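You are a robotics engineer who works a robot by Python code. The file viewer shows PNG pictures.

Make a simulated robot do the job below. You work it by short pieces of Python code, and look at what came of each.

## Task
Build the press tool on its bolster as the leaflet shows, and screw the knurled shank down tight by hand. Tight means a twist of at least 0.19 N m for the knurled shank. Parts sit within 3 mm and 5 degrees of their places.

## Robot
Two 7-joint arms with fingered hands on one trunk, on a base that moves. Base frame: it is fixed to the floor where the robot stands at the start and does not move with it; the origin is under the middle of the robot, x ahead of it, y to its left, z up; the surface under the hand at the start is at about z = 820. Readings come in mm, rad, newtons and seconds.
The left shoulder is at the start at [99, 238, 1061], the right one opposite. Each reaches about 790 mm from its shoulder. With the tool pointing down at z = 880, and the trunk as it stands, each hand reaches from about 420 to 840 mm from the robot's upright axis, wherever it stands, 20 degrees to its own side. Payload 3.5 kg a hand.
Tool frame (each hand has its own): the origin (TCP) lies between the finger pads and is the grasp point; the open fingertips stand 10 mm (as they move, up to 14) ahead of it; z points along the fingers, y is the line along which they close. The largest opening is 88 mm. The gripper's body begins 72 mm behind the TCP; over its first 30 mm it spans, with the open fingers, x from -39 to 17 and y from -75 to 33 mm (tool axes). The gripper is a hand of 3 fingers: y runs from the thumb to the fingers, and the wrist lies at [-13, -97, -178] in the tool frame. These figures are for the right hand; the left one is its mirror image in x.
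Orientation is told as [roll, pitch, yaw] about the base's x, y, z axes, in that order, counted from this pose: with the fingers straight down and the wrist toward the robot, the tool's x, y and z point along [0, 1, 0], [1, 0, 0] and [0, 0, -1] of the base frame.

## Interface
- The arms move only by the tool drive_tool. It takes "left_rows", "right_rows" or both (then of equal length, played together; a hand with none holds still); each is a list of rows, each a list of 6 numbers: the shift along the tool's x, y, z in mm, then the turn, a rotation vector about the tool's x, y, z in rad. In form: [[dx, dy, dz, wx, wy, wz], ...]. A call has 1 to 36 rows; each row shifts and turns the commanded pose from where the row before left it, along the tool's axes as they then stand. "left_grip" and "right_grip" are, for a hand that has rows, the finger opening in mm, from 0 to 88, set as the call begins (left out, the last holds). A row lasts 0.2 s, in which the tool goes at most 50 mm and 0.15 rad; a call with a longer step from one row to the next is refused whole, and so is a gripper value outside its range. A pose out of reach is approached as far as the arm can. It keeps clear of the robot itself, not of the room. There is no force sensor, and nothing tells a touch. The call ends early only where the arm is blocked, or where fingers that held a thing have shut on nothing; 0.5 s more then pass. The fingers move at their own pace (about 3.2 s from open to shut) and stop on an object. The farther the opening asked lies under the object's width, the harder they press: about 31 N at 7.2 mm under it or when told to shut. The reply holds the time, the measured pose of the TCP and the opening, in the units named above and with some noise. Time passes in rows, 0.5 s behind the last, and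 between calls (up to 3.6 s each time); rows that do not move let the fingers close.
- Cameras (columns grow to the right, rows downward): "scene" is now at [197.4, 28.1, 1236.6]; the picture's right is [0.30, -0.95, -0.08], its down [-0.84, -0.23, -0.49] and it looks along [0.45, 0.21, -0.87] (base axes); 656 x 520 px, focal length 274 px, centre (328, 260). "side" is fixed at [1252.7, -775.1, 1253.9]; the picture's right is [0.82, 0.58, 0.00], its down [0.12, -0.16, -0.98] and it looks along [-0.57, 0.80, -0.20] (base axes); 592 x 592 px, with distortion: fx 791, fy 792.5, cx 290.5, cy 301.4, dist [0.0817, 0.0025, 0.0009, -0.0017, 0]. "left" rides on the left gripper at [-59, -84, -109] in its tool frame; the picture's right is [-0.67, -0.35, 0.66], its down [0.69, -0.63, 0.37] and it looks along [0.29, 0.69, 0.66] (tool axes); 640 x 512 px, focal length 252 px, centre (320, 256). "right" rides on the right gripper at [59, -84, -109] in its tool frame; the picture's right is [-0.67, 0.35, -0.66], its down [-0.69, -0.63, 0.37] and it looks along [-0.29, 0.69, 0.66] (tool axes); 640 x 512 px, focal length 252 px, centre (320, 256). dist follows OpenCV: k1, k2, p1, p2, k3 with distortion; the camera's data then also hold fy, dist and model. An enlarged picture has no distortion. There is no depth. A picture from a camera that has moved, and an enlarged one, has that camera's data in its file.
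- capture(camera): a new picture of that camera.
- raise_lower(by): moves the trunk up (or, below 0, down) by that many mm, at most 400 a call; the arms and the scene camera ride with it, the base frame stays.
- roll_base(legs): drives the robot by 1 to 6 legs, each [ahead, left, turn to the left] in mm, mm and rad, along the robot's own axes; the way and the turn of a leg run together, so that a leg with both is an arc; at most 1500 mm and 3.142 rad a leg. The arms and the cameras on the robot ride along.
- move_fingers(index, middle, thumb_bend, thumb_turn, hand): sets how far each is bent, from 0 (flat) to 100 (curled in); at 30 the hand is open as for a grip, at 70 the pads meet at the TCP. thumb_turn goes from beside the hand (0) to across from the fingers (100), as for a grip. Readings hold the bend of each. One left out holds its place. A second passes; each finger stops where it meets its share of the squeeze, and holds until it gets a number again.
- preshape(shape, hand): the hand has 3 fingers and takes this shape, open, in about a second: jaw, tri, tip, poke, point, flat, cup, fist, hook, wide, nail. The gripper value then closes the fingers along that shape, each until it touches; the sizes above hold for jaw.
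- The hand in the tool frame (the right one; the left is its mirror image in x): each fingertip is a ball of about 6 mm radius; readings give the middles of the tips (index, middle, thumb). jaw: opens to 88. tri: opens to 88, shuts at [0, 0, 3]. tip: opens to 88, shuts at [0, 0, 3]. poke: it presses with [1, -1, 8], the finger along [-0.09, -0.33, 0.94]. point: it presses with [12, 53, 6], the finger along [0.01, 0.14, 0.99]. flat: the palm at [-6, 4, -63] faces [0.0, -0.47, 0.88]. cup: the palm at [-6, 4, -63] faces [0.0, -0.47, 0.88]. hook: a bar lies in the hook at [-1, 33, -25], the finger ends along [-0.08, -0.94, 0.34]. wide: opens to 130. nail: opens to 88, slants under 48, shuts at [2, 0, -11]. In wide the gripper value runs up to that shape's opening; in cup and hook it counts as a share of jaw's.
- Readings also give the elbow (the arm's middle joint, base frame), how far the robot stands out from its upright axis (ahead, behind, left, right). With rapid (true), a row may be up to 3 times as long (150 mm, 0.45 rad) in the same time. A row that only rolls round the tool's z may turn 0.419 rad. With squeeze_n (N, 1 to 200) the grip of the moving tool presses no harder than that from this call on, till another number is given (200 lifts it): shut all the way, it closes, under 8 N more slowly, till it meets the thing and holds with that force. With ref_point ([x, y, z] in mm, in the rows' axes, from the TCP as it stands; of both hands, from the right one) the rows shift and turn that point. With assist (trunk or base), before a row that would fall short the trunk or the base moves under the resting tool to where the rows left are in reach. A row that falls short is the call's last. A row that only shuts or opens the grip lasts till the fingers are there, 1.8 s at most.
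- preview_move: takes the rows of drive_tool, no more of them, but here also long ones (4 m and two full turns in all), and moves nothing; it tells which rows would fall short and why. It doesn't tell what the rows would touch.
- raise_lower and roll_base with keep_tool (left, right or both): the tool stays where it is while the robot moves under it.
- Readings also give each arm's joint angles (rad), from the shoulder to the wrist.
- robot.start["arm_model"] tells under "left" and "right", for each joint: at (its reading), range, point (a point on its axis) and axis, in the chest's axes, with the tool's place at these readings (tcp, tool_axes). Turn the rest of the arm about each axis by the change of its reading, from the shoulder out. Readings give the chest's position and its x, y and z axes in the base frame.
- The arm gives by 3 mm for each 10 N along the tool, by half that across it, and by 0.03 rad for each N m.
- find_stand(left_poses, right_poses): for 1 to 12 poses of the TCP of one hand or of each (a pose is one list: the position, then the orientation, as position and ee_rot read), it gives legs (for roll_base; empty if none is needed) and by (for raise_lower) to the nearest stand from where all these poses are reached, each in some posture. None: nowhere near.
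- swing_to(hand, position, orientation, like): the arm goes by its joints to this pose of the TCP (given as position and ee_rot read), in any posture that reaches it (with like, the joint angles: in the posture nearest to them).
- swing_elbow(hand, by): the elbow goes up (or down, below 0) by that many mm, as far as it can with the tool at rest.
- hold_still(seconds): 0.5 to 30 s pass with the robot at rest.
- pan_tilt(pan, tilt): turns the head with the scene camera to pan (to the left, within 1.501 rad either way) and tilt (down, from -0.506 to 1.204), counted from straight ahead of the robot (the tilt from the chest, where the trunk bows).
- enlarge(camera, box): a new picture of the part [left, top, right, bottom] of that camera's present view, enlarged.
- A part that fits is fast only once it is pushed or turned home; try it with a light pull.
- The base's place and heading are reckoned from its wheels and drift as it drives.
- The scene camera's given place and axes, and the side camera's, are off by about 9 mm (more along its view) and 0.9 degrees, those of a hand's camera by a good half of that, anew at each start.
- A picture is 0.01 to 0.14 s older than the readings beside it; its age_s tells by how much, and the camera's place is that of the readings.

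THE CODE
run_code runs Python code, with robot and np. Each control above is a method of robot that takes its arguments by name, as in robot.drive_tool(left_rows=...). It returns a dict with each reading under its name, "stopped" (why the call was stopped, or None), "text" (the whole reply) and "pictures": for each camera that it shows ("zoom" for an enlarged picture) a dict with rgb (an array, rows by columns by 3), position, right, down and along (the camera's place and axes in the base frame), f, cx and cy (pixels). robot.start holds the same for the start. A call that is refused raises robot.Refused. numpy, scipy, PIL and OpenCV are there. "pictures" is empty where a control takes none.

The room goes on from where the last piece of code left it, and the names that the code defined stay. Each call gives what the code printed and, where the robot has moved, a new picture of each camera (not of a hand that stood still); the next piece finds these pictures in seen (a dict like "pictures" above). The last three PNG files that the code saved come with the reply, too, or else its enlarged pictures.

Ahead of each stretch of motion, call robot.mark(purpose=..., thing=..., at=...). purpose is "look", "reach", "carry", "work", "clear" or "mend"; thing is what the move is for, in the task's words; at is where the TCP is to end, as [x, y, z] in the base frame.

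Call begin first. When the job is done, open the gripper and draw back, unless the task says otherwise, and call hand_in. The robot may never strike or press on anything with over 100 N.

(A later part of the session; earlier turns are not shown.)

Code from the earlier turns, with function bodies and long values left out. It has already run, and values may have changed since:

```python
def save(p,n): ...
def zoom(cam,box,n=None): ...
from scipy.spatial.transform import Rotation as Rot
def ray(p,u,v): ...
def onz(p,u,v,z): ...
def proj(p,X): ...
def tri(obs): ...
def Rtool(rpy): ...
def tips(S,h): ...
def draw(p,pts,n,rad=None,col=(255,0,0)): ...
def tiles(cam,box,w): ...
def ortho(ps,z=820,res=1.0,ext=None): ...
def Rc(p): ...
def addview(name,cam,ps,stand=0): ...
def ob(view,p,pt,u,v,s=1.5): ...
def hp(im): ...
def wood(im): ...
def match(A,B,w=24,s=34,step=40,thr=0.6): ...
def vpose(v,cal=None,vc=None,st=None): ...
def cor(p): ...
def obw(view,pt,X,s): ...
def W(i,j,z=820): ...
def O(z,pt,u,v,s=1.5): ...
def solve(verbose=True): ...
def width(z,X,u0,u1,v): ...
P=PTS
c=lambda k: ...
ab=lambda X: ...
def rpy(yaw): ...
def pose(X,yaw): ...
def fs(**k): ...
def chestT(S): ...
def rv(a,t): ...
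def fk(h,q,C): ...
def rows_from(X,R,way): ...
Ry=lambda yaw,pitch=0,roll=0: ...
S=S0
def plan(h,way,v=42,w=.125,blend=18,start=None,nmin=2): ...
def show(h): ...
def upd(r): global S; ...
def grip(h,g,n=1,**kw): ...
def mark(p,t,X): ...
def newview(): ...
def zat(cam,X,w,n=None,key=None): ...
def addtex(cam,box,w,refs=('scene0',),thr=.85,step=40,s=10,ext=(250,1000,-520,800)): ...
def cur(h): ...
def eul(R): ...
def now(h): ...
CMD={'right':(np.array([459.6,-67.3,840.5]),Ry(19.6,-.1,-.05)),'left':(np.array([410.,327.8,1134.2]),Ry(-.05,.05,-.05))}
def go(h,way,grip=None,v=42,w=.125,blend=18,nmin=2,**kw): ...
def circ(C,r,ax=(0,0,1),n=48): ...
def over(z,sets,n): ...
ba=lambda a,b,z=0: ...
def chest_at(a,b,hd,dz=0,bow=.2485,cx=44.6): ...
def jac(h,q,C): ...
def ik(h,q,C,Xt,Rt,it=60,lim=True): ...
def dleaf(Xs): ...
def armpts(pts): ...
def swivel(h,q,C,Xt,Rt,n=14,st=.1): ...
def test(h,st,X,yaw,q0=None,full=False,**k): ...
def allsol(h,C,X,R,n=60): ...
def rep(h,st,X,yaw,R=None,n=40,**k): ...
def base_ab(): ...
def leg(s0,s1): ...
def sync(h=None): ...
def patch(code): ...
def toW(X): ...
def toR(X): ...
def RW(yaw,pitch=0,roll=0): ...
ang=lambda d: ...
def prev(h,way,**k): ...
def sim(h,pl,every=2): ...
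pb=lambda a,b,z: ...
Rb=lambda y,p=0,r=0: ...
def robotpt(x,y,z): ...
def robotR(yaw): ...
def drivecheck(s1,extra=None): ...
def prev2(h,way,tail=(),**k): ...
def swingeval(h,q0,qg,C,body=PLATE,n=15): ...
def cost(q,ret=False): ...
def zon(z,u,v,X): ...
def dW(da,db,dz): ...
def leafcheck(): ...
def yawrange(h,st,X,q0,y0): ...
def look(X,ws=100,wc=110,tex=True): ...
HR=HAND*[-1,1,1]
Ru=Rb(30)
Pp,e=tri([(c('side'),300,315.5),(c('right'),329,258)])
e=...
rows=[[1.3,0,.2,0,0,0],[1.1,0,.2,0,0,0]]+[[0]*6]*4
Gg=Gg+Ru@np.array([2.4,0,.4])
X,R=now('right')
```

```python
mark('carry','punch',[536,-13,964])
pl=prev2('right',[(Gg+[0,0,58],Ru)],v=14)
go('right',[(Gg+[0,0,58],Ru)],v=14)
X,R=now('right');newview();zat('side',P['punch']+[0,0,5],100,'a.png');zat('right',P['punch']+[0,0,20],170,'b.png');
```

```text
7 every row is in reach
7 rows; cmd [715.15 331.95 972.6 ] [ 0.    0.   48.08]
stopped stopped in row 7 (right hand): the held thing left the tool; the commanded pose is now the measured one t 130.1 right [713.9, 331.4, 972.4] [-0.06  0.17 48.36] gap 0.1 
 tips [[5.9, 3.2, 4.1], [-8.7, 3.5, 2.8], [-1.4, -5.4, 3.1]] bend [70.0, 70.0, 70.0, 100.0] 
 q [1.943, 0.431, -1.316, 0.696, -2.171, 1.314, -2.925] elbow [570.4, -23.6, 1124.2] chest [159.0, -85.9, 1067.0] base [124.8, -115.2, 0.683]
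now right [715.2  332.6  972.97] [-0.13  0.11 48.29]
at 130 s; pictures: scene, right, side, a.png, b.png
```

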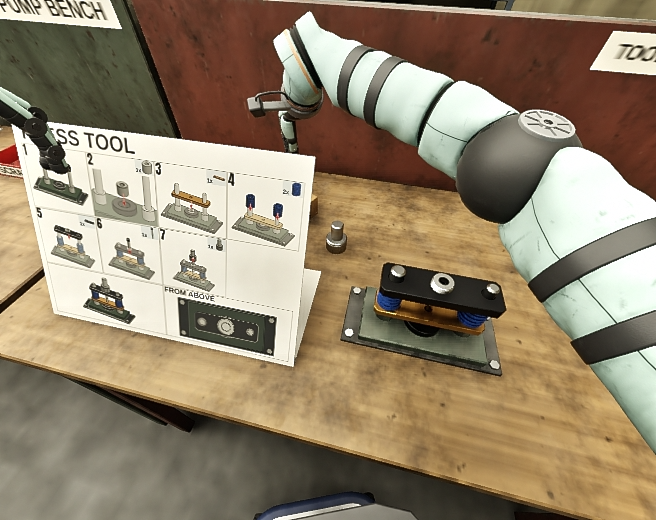

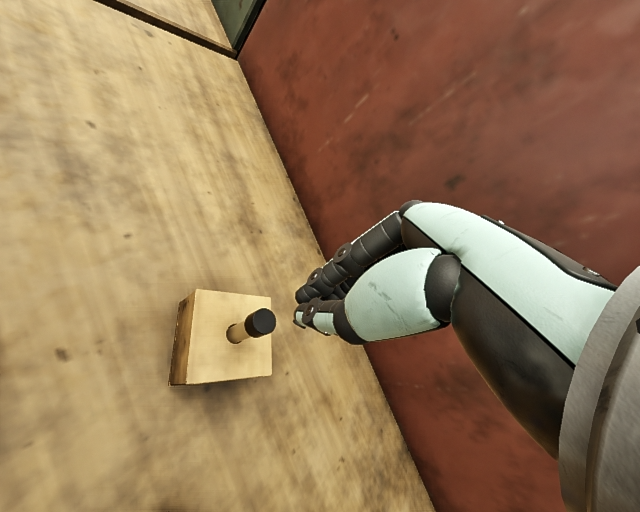

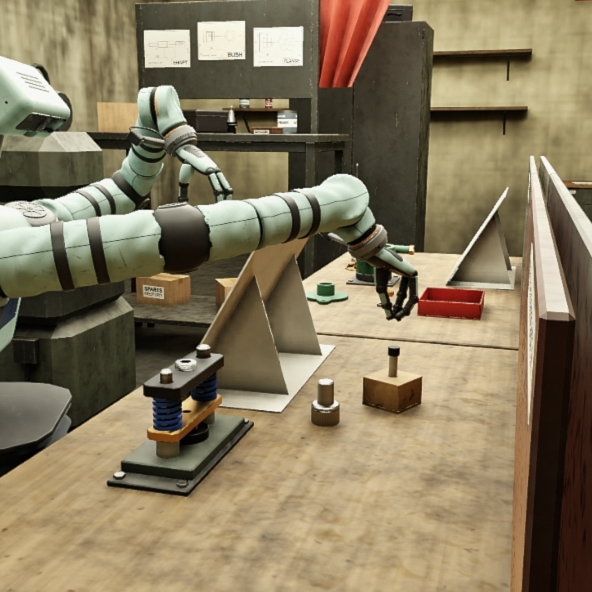

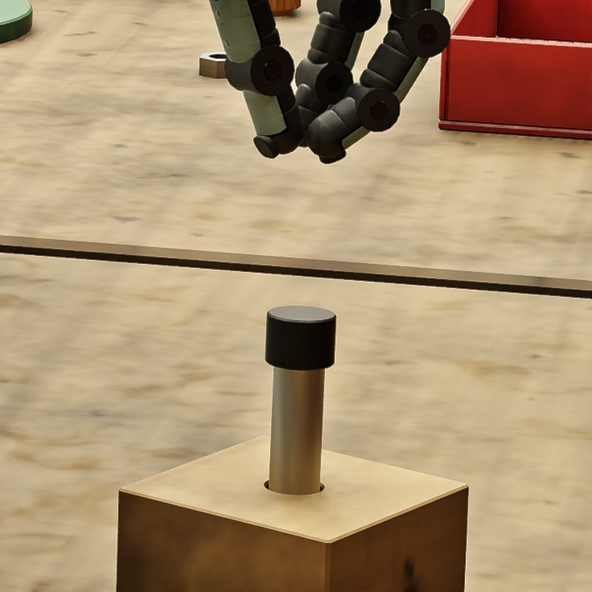

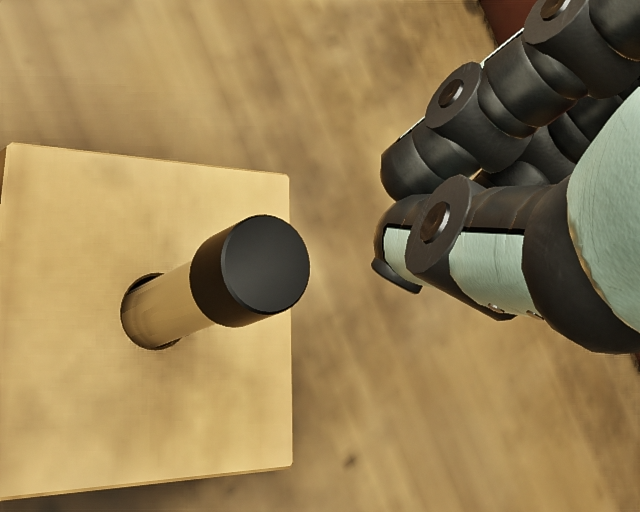

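```python
Pp,e=tri([(c('side'),301.5,314),(c('right'),268,264.5)]);print(Pp,e);off=R.T@(toR(Pp)-X);print(off)
HOLE,e=tri([(c('side'),294.5,487),(c('right'),155,311.5)]);print(HOLE,e,R.T@(toR(HOLE)-X))
CMD['right']=(np.array(S['right_position']),Rtool(S['right_ee_rot']))
Gg=toR((Pp+np.r_[HOLE[:2],Pp[2]])/2)-Ru@np.array([-1.3,0,0]);Gg[2]=913
print(Gg)
mark('mend','punch',Gg)
go('right',[(Gg,Ru)],grip=30,v=11)
X,R=now('right');newview();zat('side',P['punch']+[0,0,5],100,'a.png');zat('right',P['punch'],130,'b.png');print(R.T@(toR(Pp)-X))
```

```text
[666.32 339.18 918.73] [0.81 0.81]
[-0.1   0.84 54.23]
[666.66 337.93 869.37] [0.7 0.7] [ -1.06   0.2  103.6 ]
[715.04 333.24 913.  ]
8 rows; cmd [715.04 333.24 913.  ] [ 0.    0.   48.08]
stopped None t 132.1 right [716.5, 333.3, 911.8] [-0.06  0.17 48.24] gap 29.3 
 tips [[4.9, 21.5, 3.6], [-9.8, 20.7, 3.4], [-0.5, -22.7, 1.8]] bend [56.0, 56.0, 56.0, 100.0] 
 q [1.845, 0.415, -1.335, 0.724, -2.199, 1.21, -2.84] elbow [577.1, -26.1, 1090.9] chest [159.0, -85.9, 1067.0] base [124.8, -115.2, 0.683]
now right [717.64 333.42 912.74] [-0.2   0.26 48.24]
[ 1.04 -1.53 -5.99]
at 132 s; pictures: scene, right, side, a.png, b.png
```

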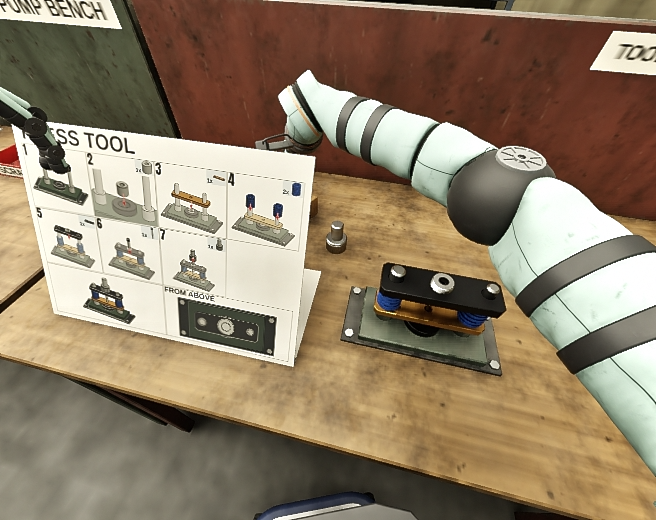

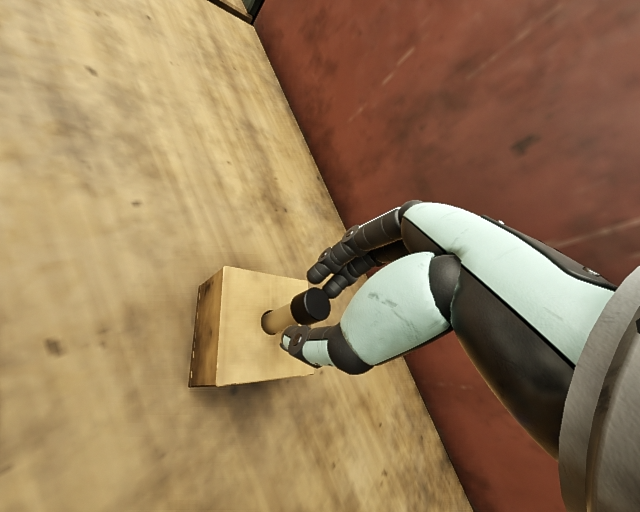

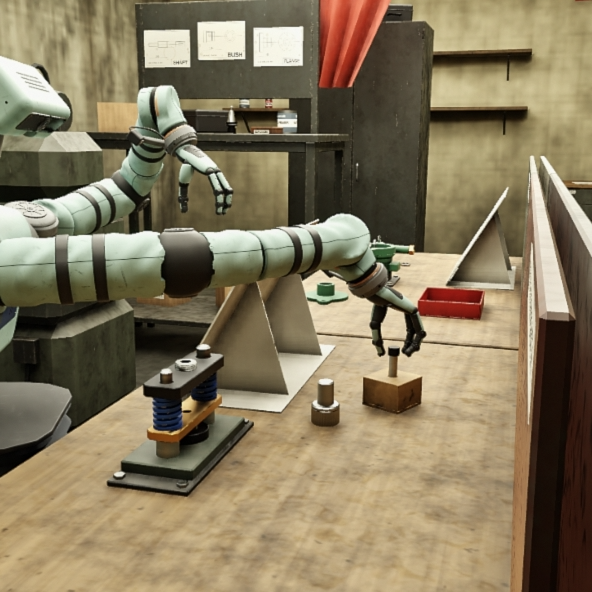

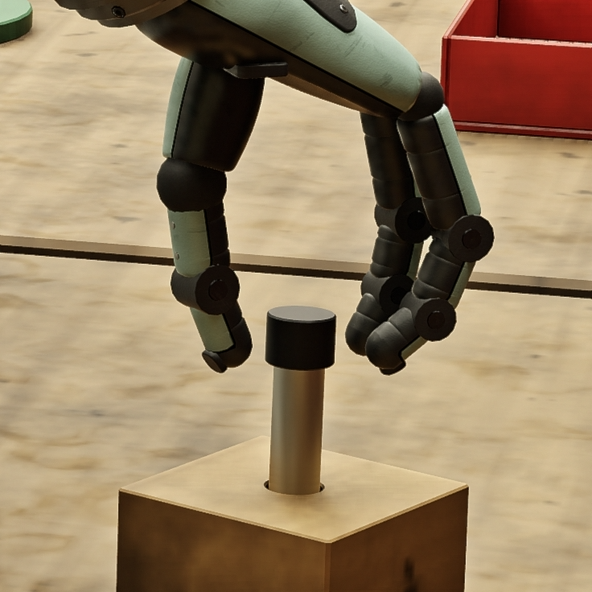

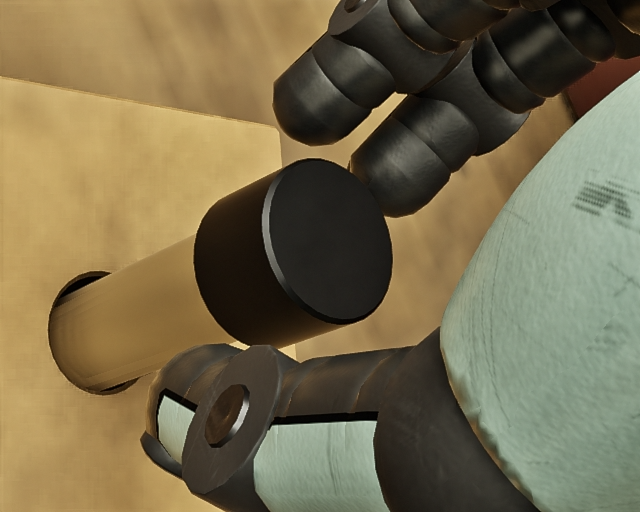

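```python
for nm,a,b in [('top',(301.5,314),(331,240)),('hole',(294.5,487),(99,333)),('index',(366,336),(315,103)),('middle',(386,348),(395,174)),('thumb',(231,347),(196,393))]:
    Q,e=tri([(c('side'),*a),(c('right'),*b)]);print(nm,R.T@(toR(Q)-X),e)
```

```text
top [ 0.81 -1.9  -6.06] [0.58 0.58]
hole [-0.35 -2.44 43.21] [0.52 0.52]
index [ 5.98 19.32  2.87] [0.39 0.39]
middle [-8.5  19.45  2.26] [0.58 0.58]
thumb [  2.69 -21.46   2.89] [0.47 0.47]
at 132 s; pictures: none, as the robot has not moved
```

```python
rows=[[.5,-1,0,0,0,0],[.3,-.8,0,0,0,0]]+[[0]*6]*4
upd(robot.drive_tool(right_rows=rows,right_grip=0,squeeze_n=28));Gg=Gg+Ru@np.array([.8,-1.8,0]);CMD['right']=(Gg,Ru);show('right');print(S['text'][300:])
X,R=now('right');newview();zat('side',P['punch']+[0,0,5],100,'a.png');zat('right',P['punch'],130,'b.png');
```

```text
stopped None t 133.8 right [713.4, 333.8, 912.4] [-0.06  0.06 48.24] gap 6.5 
 tips [[3.3, -3.1, -0.1], [-8.8, 17.4, 5.8], [-2.4, -7.1, 0.5]] bend [74.0, 58.0, 66.0, 100.0] 
 q [1.847, 0.424, -1.339, 0.749, -2.206, 1.213, -2.822] elbow [573.5, -27.5, 1095.5] chest [158.9, -86.0, 1067.0] base [124.8, -115.2, 0.683]
1.25]
left_elbow: [22.4, 425.8, 1136.1]
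right_position: [713.4, 333.8, 912.4]
right_ee_rot: [-0.001, 0.001, 0.842]
right_finger_gap: 6.5
right_shape: jaw
right_bend: [74.0, 58.0, 66.0, 100.0]
right_fingertips: [[3.3, -3.1, -0.1], [-8.8, 17.4, 5.8], [-2.4, -7.1, 0.5]]
right_joint angles: [1.847, 0.424, -1.339, 0.749, -2.206, 1.213, -2.822]
right_elbow: [573.5, -27.5, 1095.5]
right joints allow a turn about the tool's z of: [0.524, -0.175]
trunk travel left (down, up): [-150.0, 305.0]
robot x, y, heading: [124.8, -115.2, 0.683]
stands out: [790.0, 258.0, 559.0, 302.0]
chest position: [158.9, -86.0, 1067.0]
chest axes: [[0.7527, 0.6105, -0.2465], [-0.6302, 0.7764, -0.0011], [0.1907, 0.1562, 0.9691]]
head pan, tilt: [-0.15, 0.621]
now right [714.62 333.18 913.78] [-0.17  0.13 48.32]
at 134 s; pictures: scene, right, side, a.png, b.png
```

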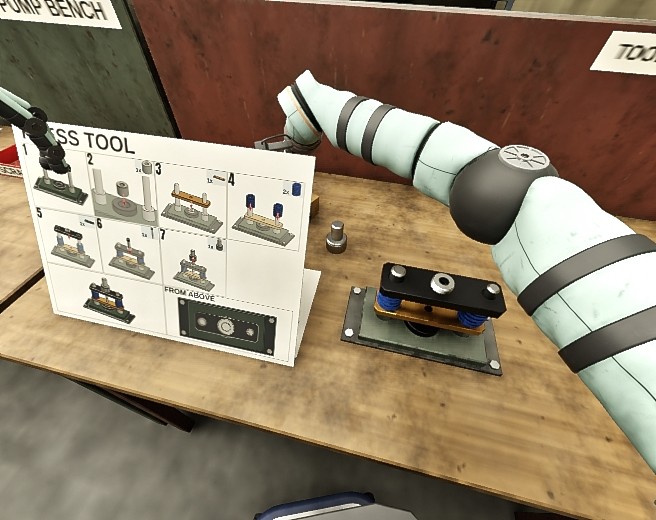

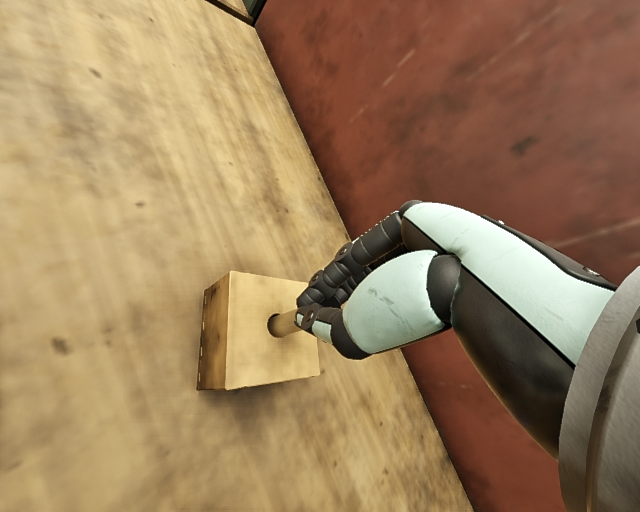

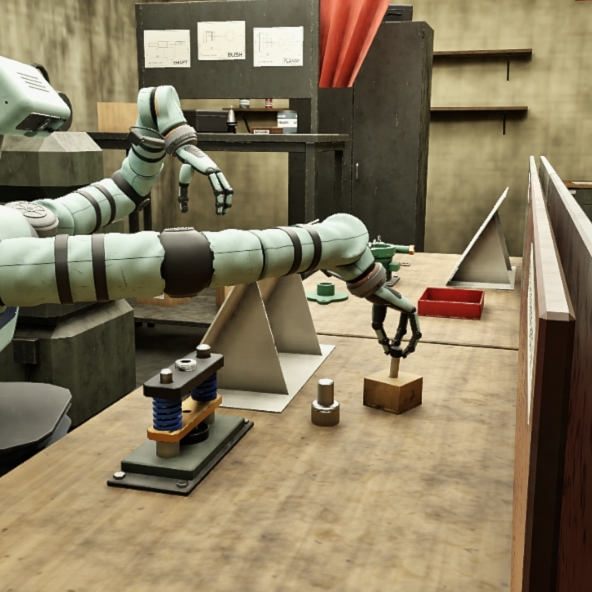

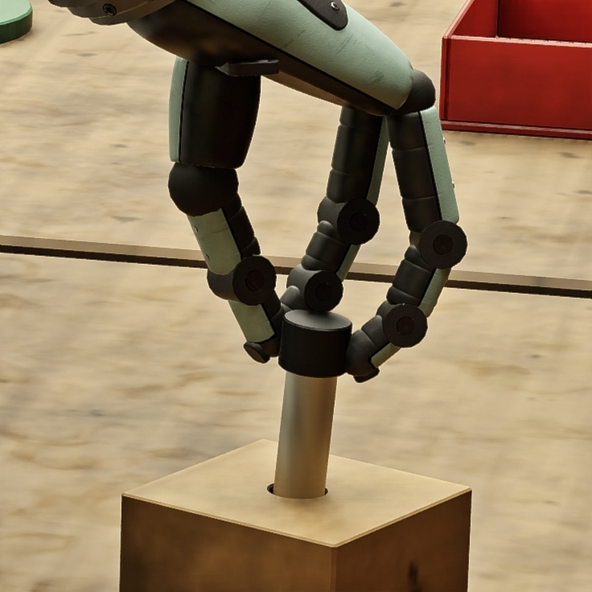

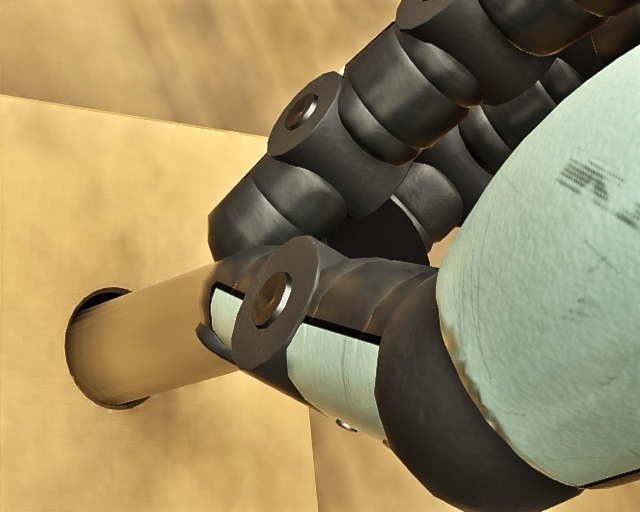

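```python
grip('right',28)
X,R=now('right');newview();zat('side',P['punch']+[0,0,5],100,'a.png');zat('right',P['punch'],130,'b.png');
```

```text
stopped None t 135.5 right [713.5, 333.7, 912.2] [-0.06  0.17 48.24] gap 28.9 
 tips [[5.0, 19.4, 2.7], [-9.4, 20.2, 2.5], [-0.2, -20.0, 2.1]] bend [57.0, 57.0, 56.0, 100.0] 
 q [1.847, 0.424, -1.339, 0.747, -2.204, 1.215, -2.826] elbow [573.5, -27.5, 1095.5] chest [159.0, -85.9, 1067.0] base [124.8, -115.2, 0.683]
now right [714.82 333.03 913.98] [-0.15  0.19 48.32]
at 136 s; pictures: scene, right, side, a.png, b.png
```

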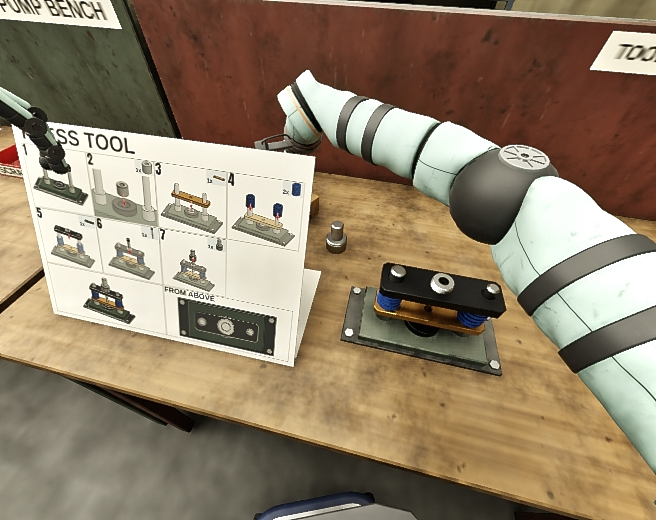

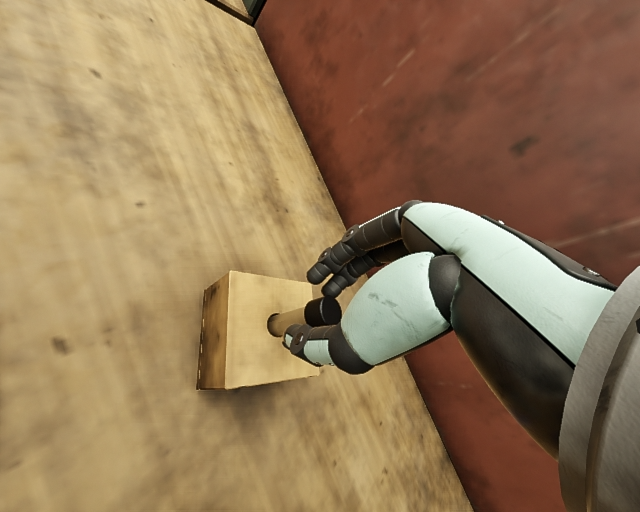

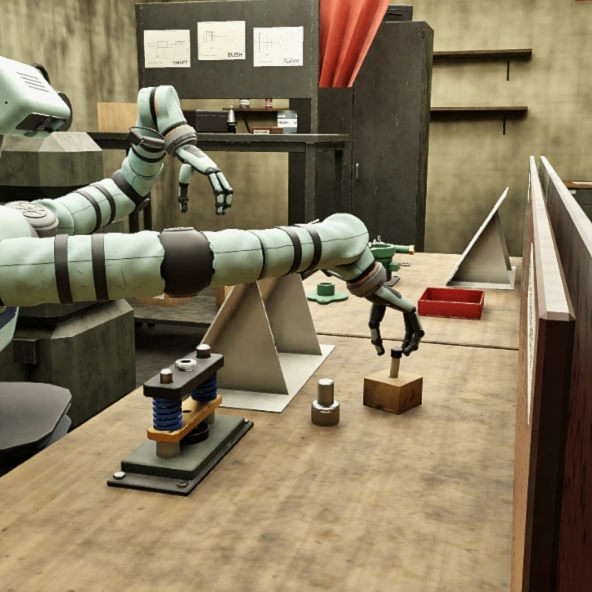

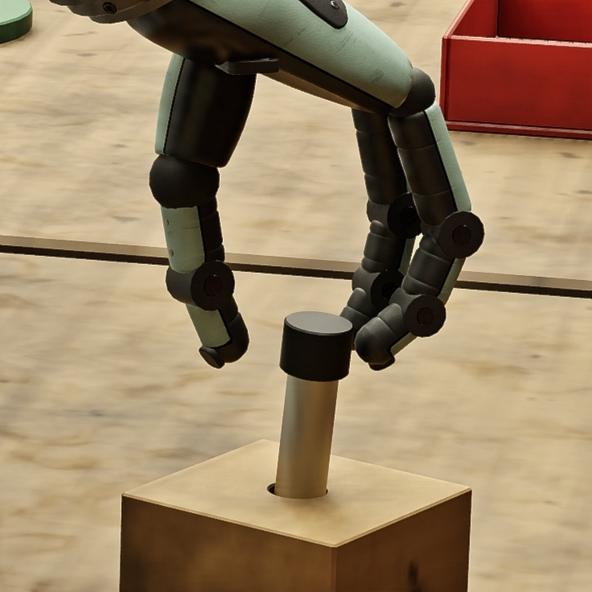

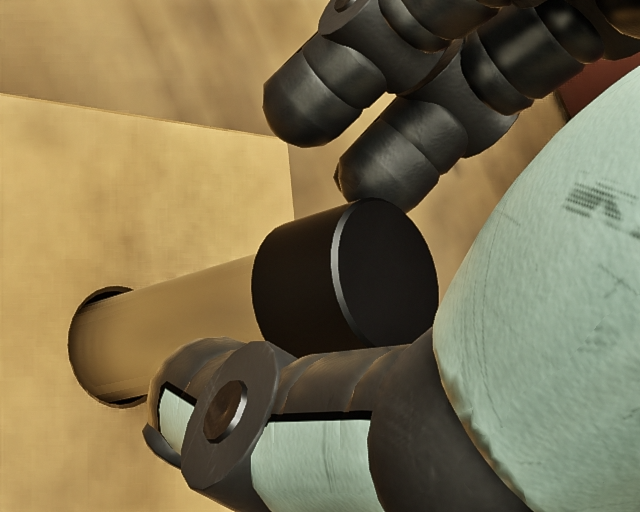

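```python
QQ={}
for nm,a,b in [('top',(319,322),(389,281)),('hole',(298,490),(117,347)),('index',(360,326),(305,105)),('middle',(377,340),(382,171)),('thumb',(228,340),(197,387))]:
    Q,e=tri([(c('side'),*a),(c('right'),*b)]);QQ[nm]=Q;print(nm,R.T@(toR(Q)-X),e)
```

```text
top [-10.42   1.59  -4.89] [0.45 0.45]
hole [-5.5  -0.66 44.35] [0.41 0.41]
index [ 5.8  19.65  2.23] [0.48 0.48]
middle [-7.92 19.67  2.02] [0.26 0.26]
thumb [  1.95 -20.06   2.49] [0.21 0.21]
at 136 s; pictures: none, as the robot has not moved
```

```python
dR=Rot.from_rotvec([.035,.095,0]).as_matrix();tp=R.T@(toR(QQ['top'])-X)
sh=tp-dR@np.array([-.6,.8,-6]);print(sh)
Gg=CMD['right'][0]+Ru@sh;Rl=Ru@dR
pl=prev2('right',[(Gg,Rl)],[(Gg-Rl[:,2]*25,Rl),(Gg-Rl[:,2]*55,Rl)],v=6,w=.05)
go('right',[(Gg,Rl)],v=6,w=.05)
X,R=now('right');newview();zat('side',P['punch']+[0,0,5],100,'a.png');zat('right',P['punch'],130,'b.png');print(R.T@(toR(QQ['top'])-X))
```

```text
[-9.26  0.58  0.99]
5 every row is in reach
5 rows; cmd [720.52 326.69 912.01] [ 5.45  2.   48.18]
stopped None t 136.9 right [720.2, 328.3, 911.7] [ 5.5   1.89 48.07] gap 28.4 
 tips [[5.0, 19.4, 2.7], [-9.4, 20.2, 2.5], [-0.2, -20.0, 2.1]] bend [57.0, 57.0, 56.0, 100.0] 
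 q [1.815, 0.45, -1.278, 0.724, -2.126, 1.196, -2.876] elbow [582.4, -34.5, 1085.1] chest [159.2, -86.0, 1067.0] base [124.8, -115.2, 0.683]
now right [720.3  326.73 911.24] [ 5.55  1.99 48.17]
[-1.36  2.4  -7.9 ]
at 137 s; pictures: scene, right, side, a.png, b.png
```

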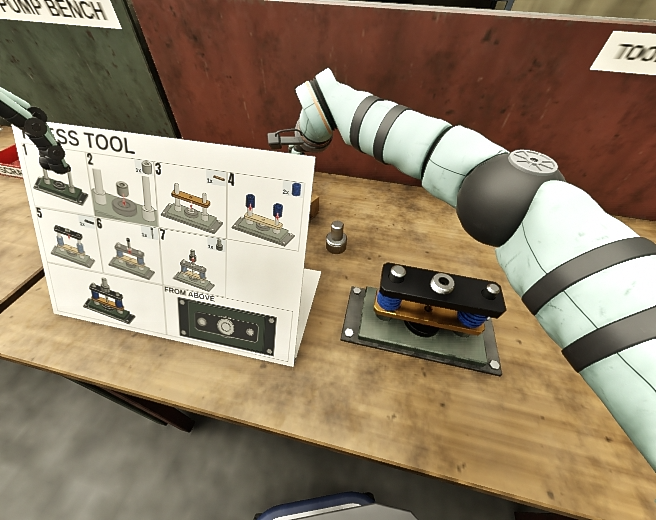

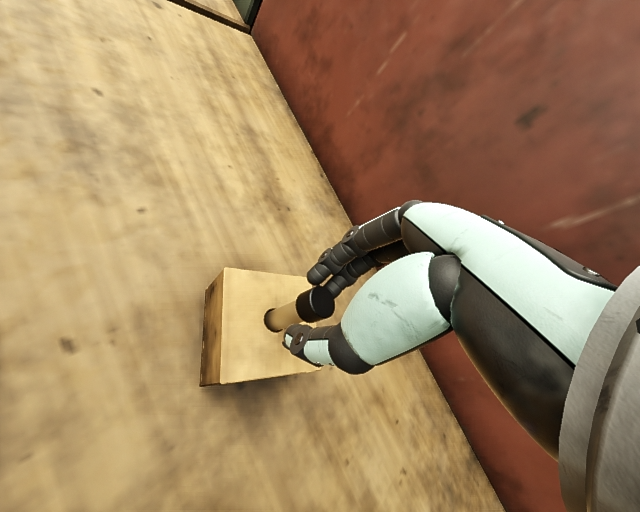

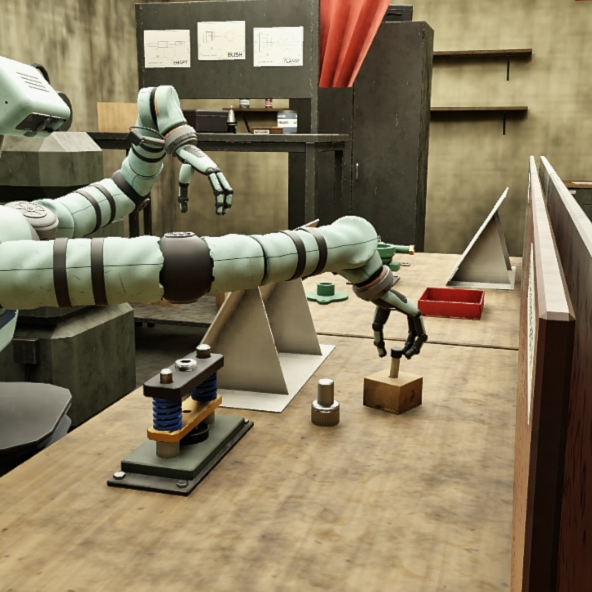

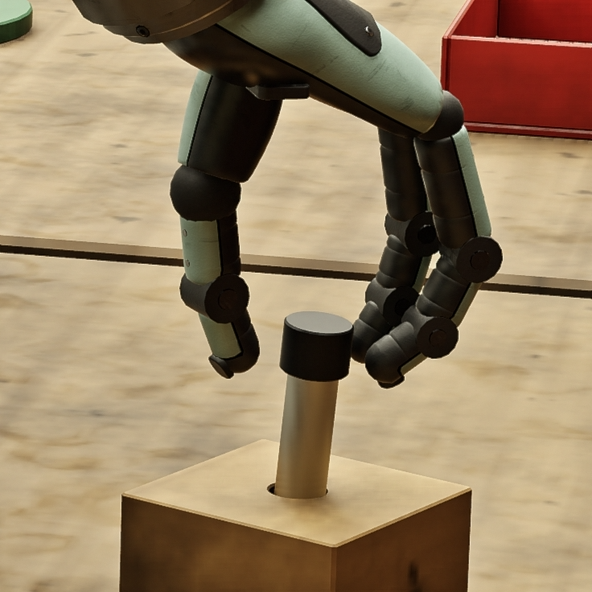

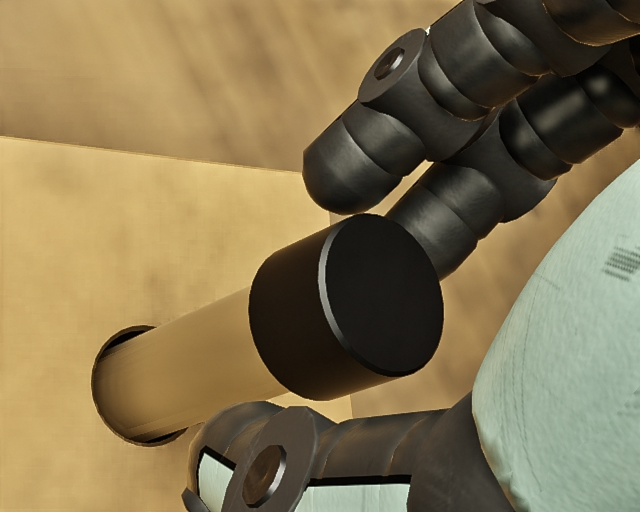

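```python
for nm,a,b in [('top',(319,322),(385,293)),('hole',(298,490),(143,386)),('index',(372,341),(345,173)),('middle',(386,358),(422,239)),('thumb',(238,351),(237,451))]:
    Q,e=tri([(c('side'),*a),(c('right'),*b)]);QQ[nm]=R.T@(toR(Q)-X);print(nm,QQ[nm],e)
dx=QQ['top'][0]-(QQ['index'][0]+QQ['middle'][0])/2;print(dx)
if abs(dx)<1.5:
    grip('right',12,squeeze_n=22)
    newview();zat('side',P['punch']+[0,0,5],100,'a.png');zat('right',P['punch'],130,'b.png');
```

```text
top [-1.21  1.84 -7.3 ] [0.38 0.38]
hole [-1.33  0.82 42.11] [0.57 0.57]
index [ 5.32 20.12  1.88] [1.37 1.37]
middle [-8.1  19.53  1.16] [0.54 0.54]
thumb [  1.97 -19.65   1.79] [0.46 0.46]
0.1745949412586758
stopped None t 138.0 right [720.2, 328.3, 911.6] [ 5.5   1.89 48.07] gap 14.4 
 tips [[6.0, 12.0, 3.1], [-9.4, 12.5, 2.7], [-0.1, -12.1, 1.6]] bend [65.0, 64.0, 63.0, 100.0] 
 q [1.815, 0.45, -1.278, 0.724, -2.126, 1.196, -2.876] elbow [582.4, -34.5, 1085.1] chest [159.2, -85.9, 1067.0] base [124.8, -115.2, 0.683]
at 138 s; pictures: scene, right, side, a.png, b.png
```

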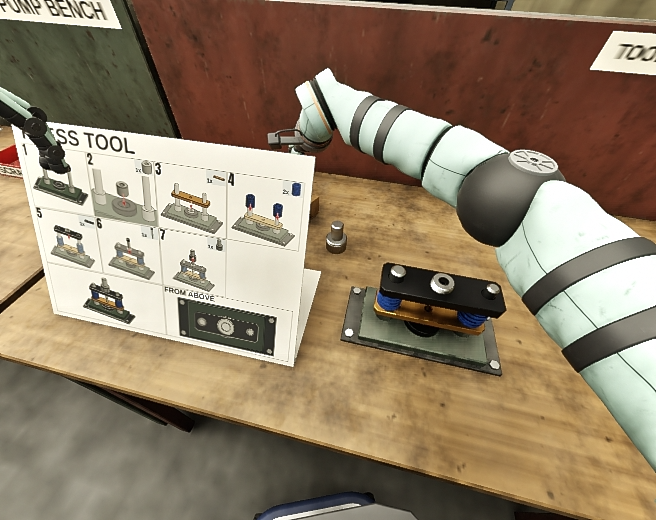

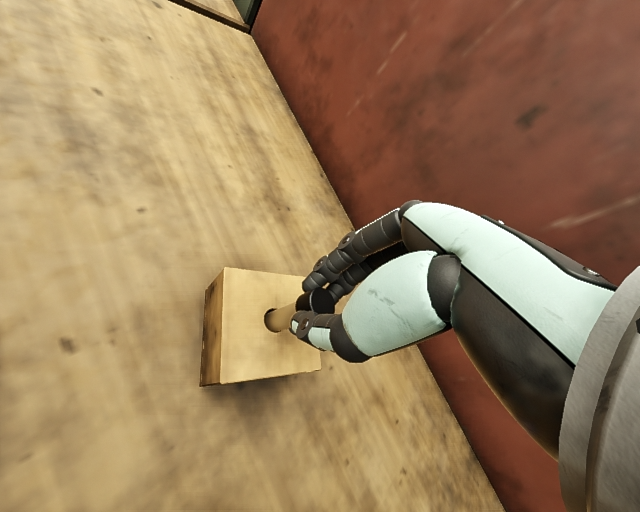

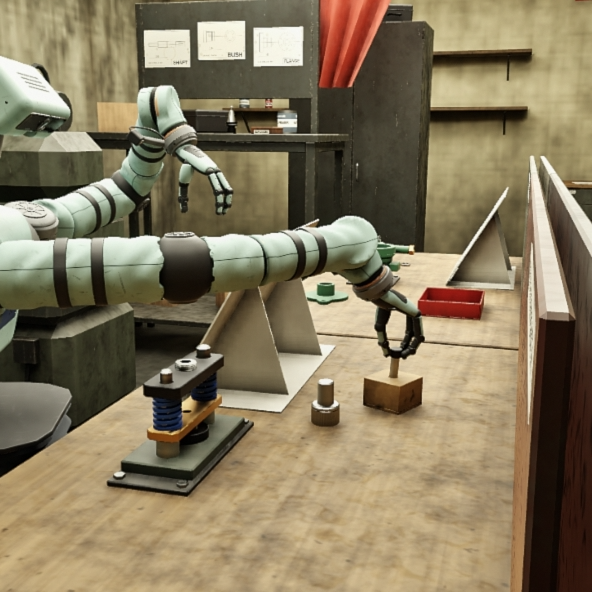

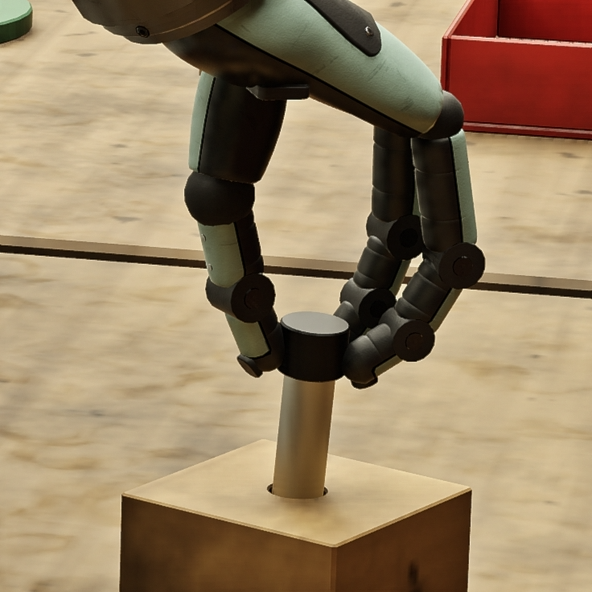

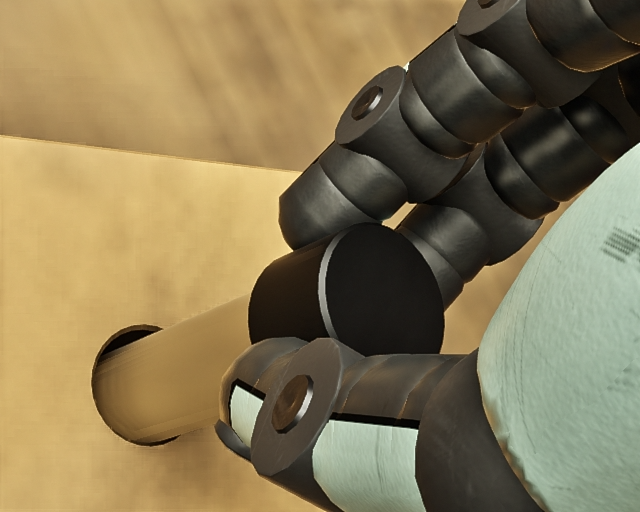

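```python
mark('carry','punch',[536,-13,964])
G1=Gg+Rl@np.array([.8,0,-26])
go('right',[(G1,Rl)],v=9)
X,R=now('right');newview();zat('side',P['punch']+[0,0,5],100,'a.png');zoom('right',[220,240,380,368],'b.png');
```

```text
5 rows; cmd [722.37 326.25 937.95] [ 5.45  2.   48.18]
stopped None t 139.5 right [722.4, 326.1, 937.7] [ 5.5   1.89 48.07] gap 13.4 
 tips [[4.7, 11.5, 2.1], [-9.4, 12.5, 2.7], [-0.2, -12.4, 1.9]] bend [65.0, 64.0, 64.0, 100.0] 
 q [1.861, 0.454, -1.278, 0.696, -2.101, 1.237, -2.92] elbow [580.2, -32.1, 1100.8] chest [159.3, -85.8, 1067.0] base [124.8, -115.2, 0.683]
now right [722.53 327.51 939.6 ] [ 5.63  1.9  48.13]
at 139 s; pictures: scene, right, side, a.png, b.png
```

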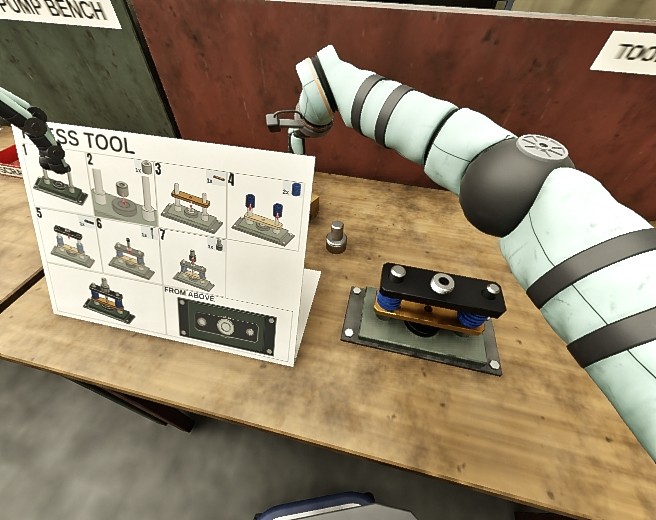

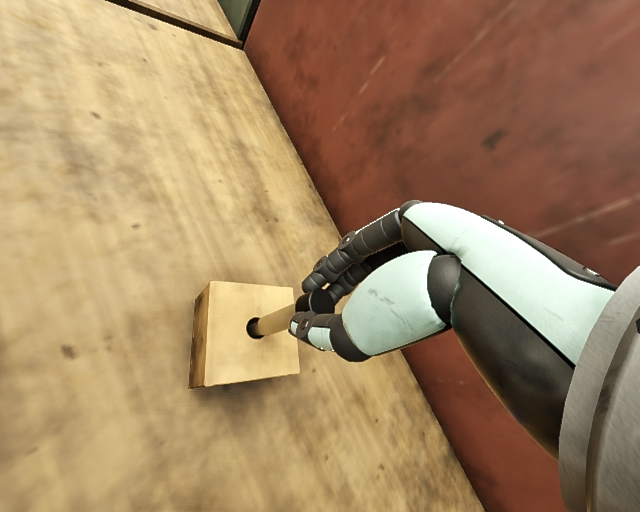

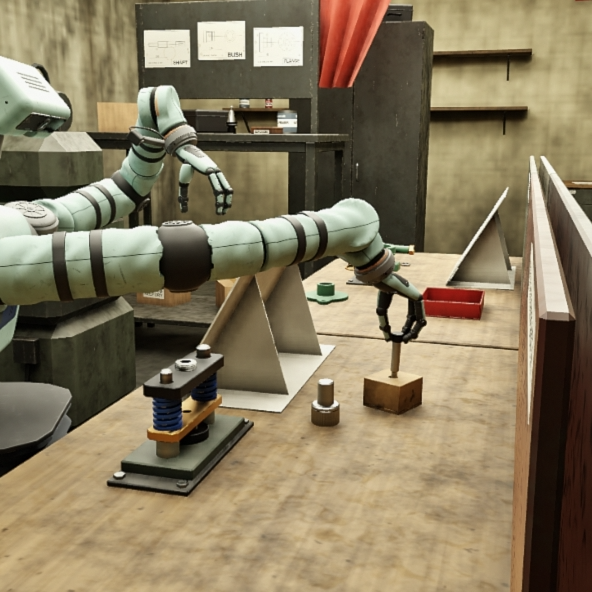

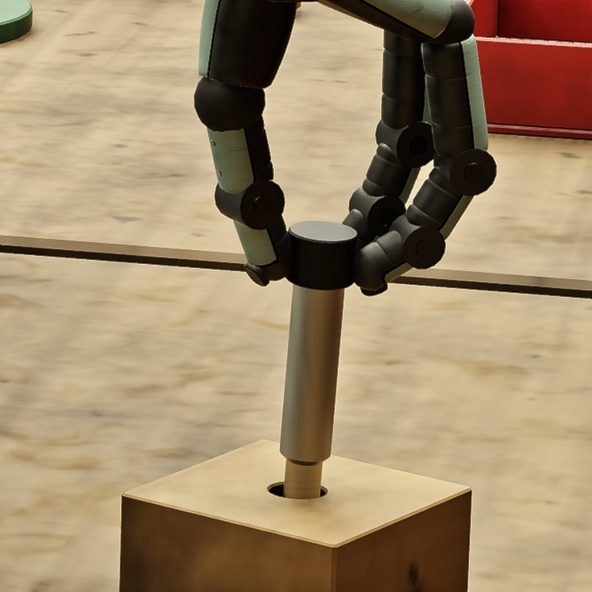

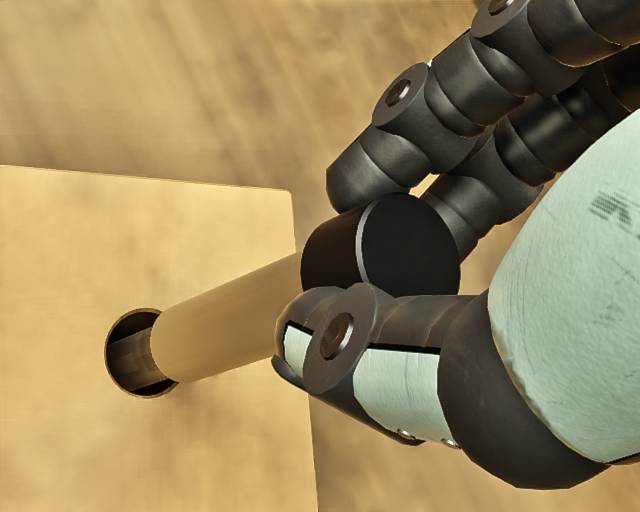

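```python
Rq=Rb(38);T=toR(P['BOSS'])-Rq@np.array([-1.3,.5,0]);T[2]=1050
way=[(G1+Rl@np.array([0,0,-36]),Rb(27)@Rot.from_rotvec([.03,.07,0]).as_matrix()),(pb(735,-70,1030),Rb(28)),(T+dW(55,0,20),Rq),(T+[0,0,16],Rq),(T,Rq)]
pl=prev2('right',way,[(T-[0,0,40],Rq),(T-[0,0,88],Rq)],v=28,blend=8);print([int(dleaf(toW(X+HR@R.T)).min()) for X,R in pl]);sim('right',pl,4)
r=robot.preview_move(right_rows=rows_from(*CMD['right'],pl));assert r['text'].startswith('every')
go('right',way,v=28,blend=8)
look(P['BOSS']+[0,0,50],ws=120,wc=150);zoom('right',[220,240,380,368],'b.png');
```

```text
20 every row is in reach
[99, 95, 91, 88, 86, 84, 84, 91, 93, 96, 107, 124, 145, 165, 162, 164, 161, 156, 155, 155]
0 0.001 [ 1.87  0.43 -1.28  0.65 -2.09  1.25 -2.95] el [ 497. -201. 1103.] clear 111
4 0.000 [ 1.92  0.74 -1.32  1.05 -2.15  1.37 -2.84] el [ 515. -284. 1140.] clear 161
8 0.000 [ 1.92  1.08 -1.31  1.44 -2.14  1.43 -2.84] el [ 506. -385. 1162.] clear 195
12 0.000 [ 1.92  1.4  -1.24  1.9  -2.07  1.49 -2.78] el [ 468. -471. 1176.] clear 213
16 0.000 [ 1.95  1.67 -1.13  2.25 -1.92  1.52 -2.77] el [ 412. -535. 1184.] clear 266
19 0.001 [ 1.95  1.72 -1.11  2.41 -1.93  1.51 -2.63] el [ 402. -543. 1184.] clear 268
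20 rows; cmd [ 575.47  -15.77 1050.  ] [ 0.    0.   56.09]
stopped None t 144.7 right [574.4, -13.3, 1049.5] [-0.11 -0.11 56.04] gap 12.8 
 tips [[5.0, 11.3, 3.6], [-9.4, 12.5, 2.7], [-0.2, -12.4, 1.9]] bend [65.0, 64.0, 64.0, 100.0] 
 q [1.929, 1.71, -1.077, 2.416, -1.932, 1.524, -2.627] elbow [591.3, -378.2, 1183.3] chest [159.8, -87.1, 1066.0] base [124.8, -115.2, 0.683]
scene47 scene32 12 [ 0.05 -0.11]
table z 821.31 median res 0.20 1919
scene [-1.88  2.98  4.59] [ 1.21 -0.53  0.33]
side [ 3.4  -4.19 -0.54] [-0.55 -0.26 -0.49]
left [-5.58 -0.22 -8.03] [ 0.18 -0.02 -0.16]
right [ 0.96 -1.35  3.91] [-0.47  0.29 -0.14]
stand 1 [-6.58 -8.79] -1.104764379757216
stand 2 [-20.25  -4.58] 0.9584858719574956
stand 3 [-33.07 -14.65] -1.2253252313899916
stand 4 [-41.14 -11.31] 1.4073100771742673
outliers [('left0', 'leftt0', np.float64(3.2)), ('scene36', 'postL', np.float64(3.3))] 16
at 145 s; pictures: scene, right, side, a.png, c.png, b.png
```

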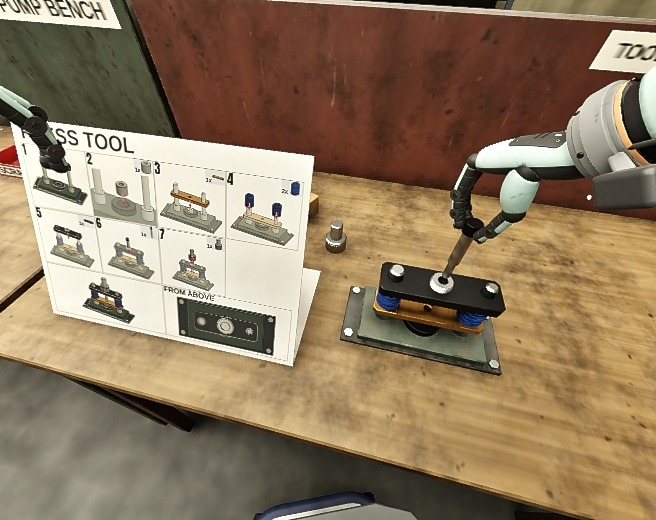

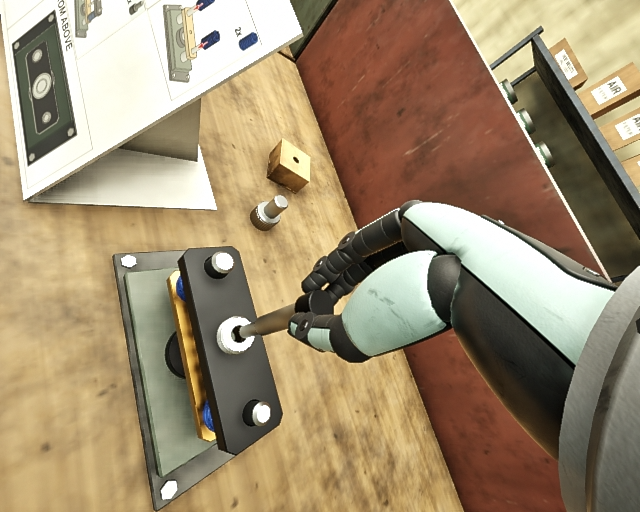

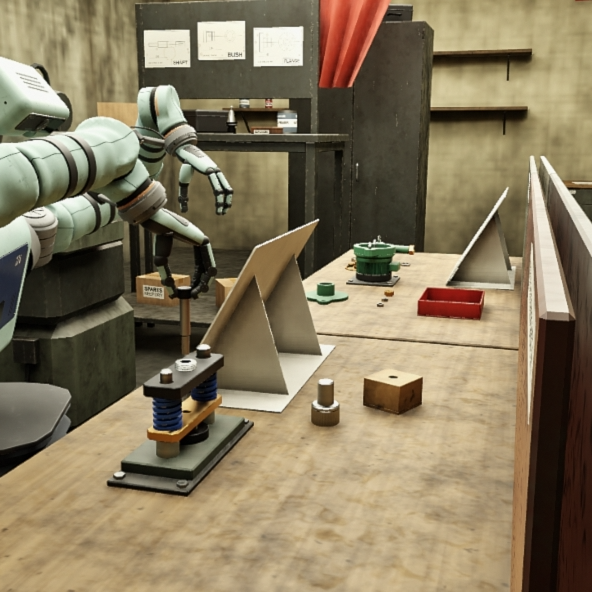

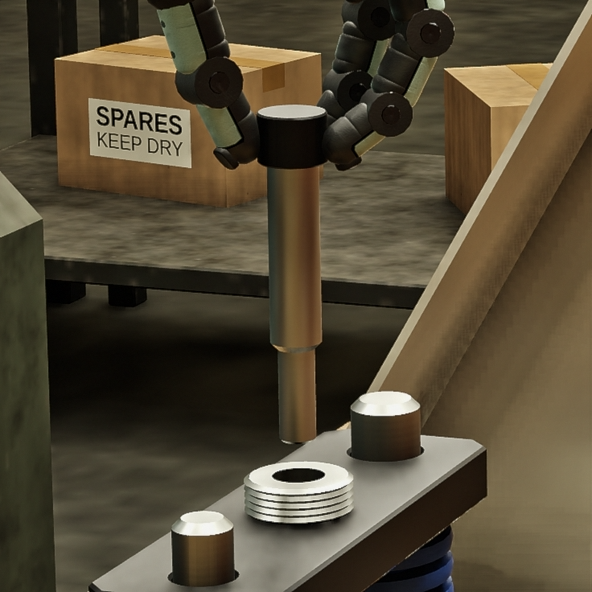

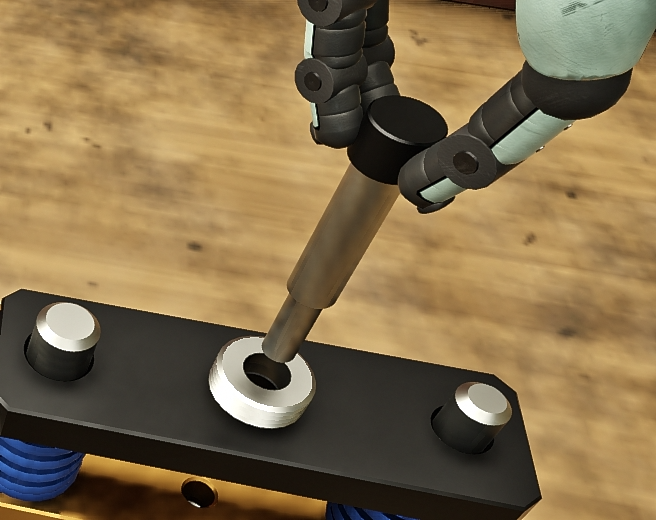

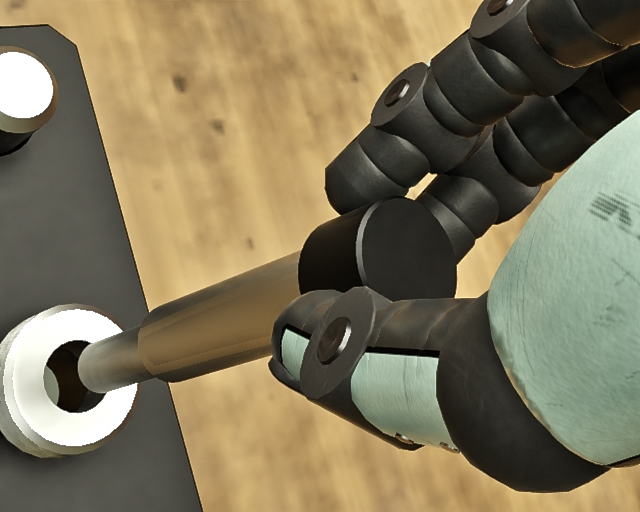

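```python
Bo,e=tri([(c('side'),299,475),(c('scene'),267,371)]);print(Bo-P['BOSS'],e)
for nm,a,b in [('top',(291.5,112),(409,120)),('step',(296.5,341),(312,289)),('tip',(298,437),(279.5,348))]:
    Q,e=tri([(c('side'),*a),(c('scene'),*b)]);QQ[nm]=ab(Q-Bo);print(nm,QQ[nm],e)
print('bore',width('side',Bo,272.5,325.5,475),'shank',width('side',Bo,270.5,322.5,335),'tip',width('side',Bo,279,317,420))
```

```text
[-0.04  0.14  0.02] [0.08 0.08]
top [  0.11  -0.29 101.81] [0.04 0.04]
step [ 0.2   0.04 38.13] [0.23 0.23]
tip [ 0.17 -0.12 11.  ] [0.27 0.27]
bore 14.5 shank 14.1 tip 10.3
at 145 s; pictures: none, as the robot has not moved
```

```python
go('right',[(T-[0,0,33],Rq)],v=9)
look(P['BOSS']+[0,0,30],ws=100,wc=130)
```

```text
6 rows; cmd [ 575.47  -15.77 1017.  ] [ 0.    0.   56.09]
stopped None t 146.4 right [576.6, -14.9, 1014.3] [-0.06 -0.17 55.98] gap 12.2 
 tips [[5.1, 10.9, 2.4], [-9.4, 12.5, 2.7], [-0.2, -12.4, 1.9]] bend [66.0, 64.0, 65.0, 100.0] 
 q [1.843, 1.723, -1.107, 2.478, -2.004, 1.435, -2.548] elbow [596.0, -383.7, 1174.7] chest [159.8, -87.2, 1066.0] base [124.8, -115.2, 0.683]
scene48 scene32 12 [ 0.04 -0.15]
table z 821.31 median res 0.20 1943
scene [-1.87  2.99  4.6 ] [ 1.21 -0.53  0.33]
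side [ 3.41 -4.19 -0.54] [-0.55 -0.26 -0.49]
left [-5.58 -0.21 -8.03] [ 0.18 -0.02 -0.16]
right [ 0.96 -1.35  3.91] [-0.47  0.29 -0.14]
stand 1 [-6.58 -8.79] -1.1046507876739535
stand 2 [-20.25  -4.58] 0.9584404389240293
stand 3 [-33.08 -14.65] -1.2252275224519773
stand 4 [-41.14 -11.33] 1.4078143680464215
outliers [('left0', 'leftt0', np.float64(3.2)), ('scene36', 'postL', np.float64(3.3))] 16
at 146 s; pictures: scene, right, side, a.png, c.png
```

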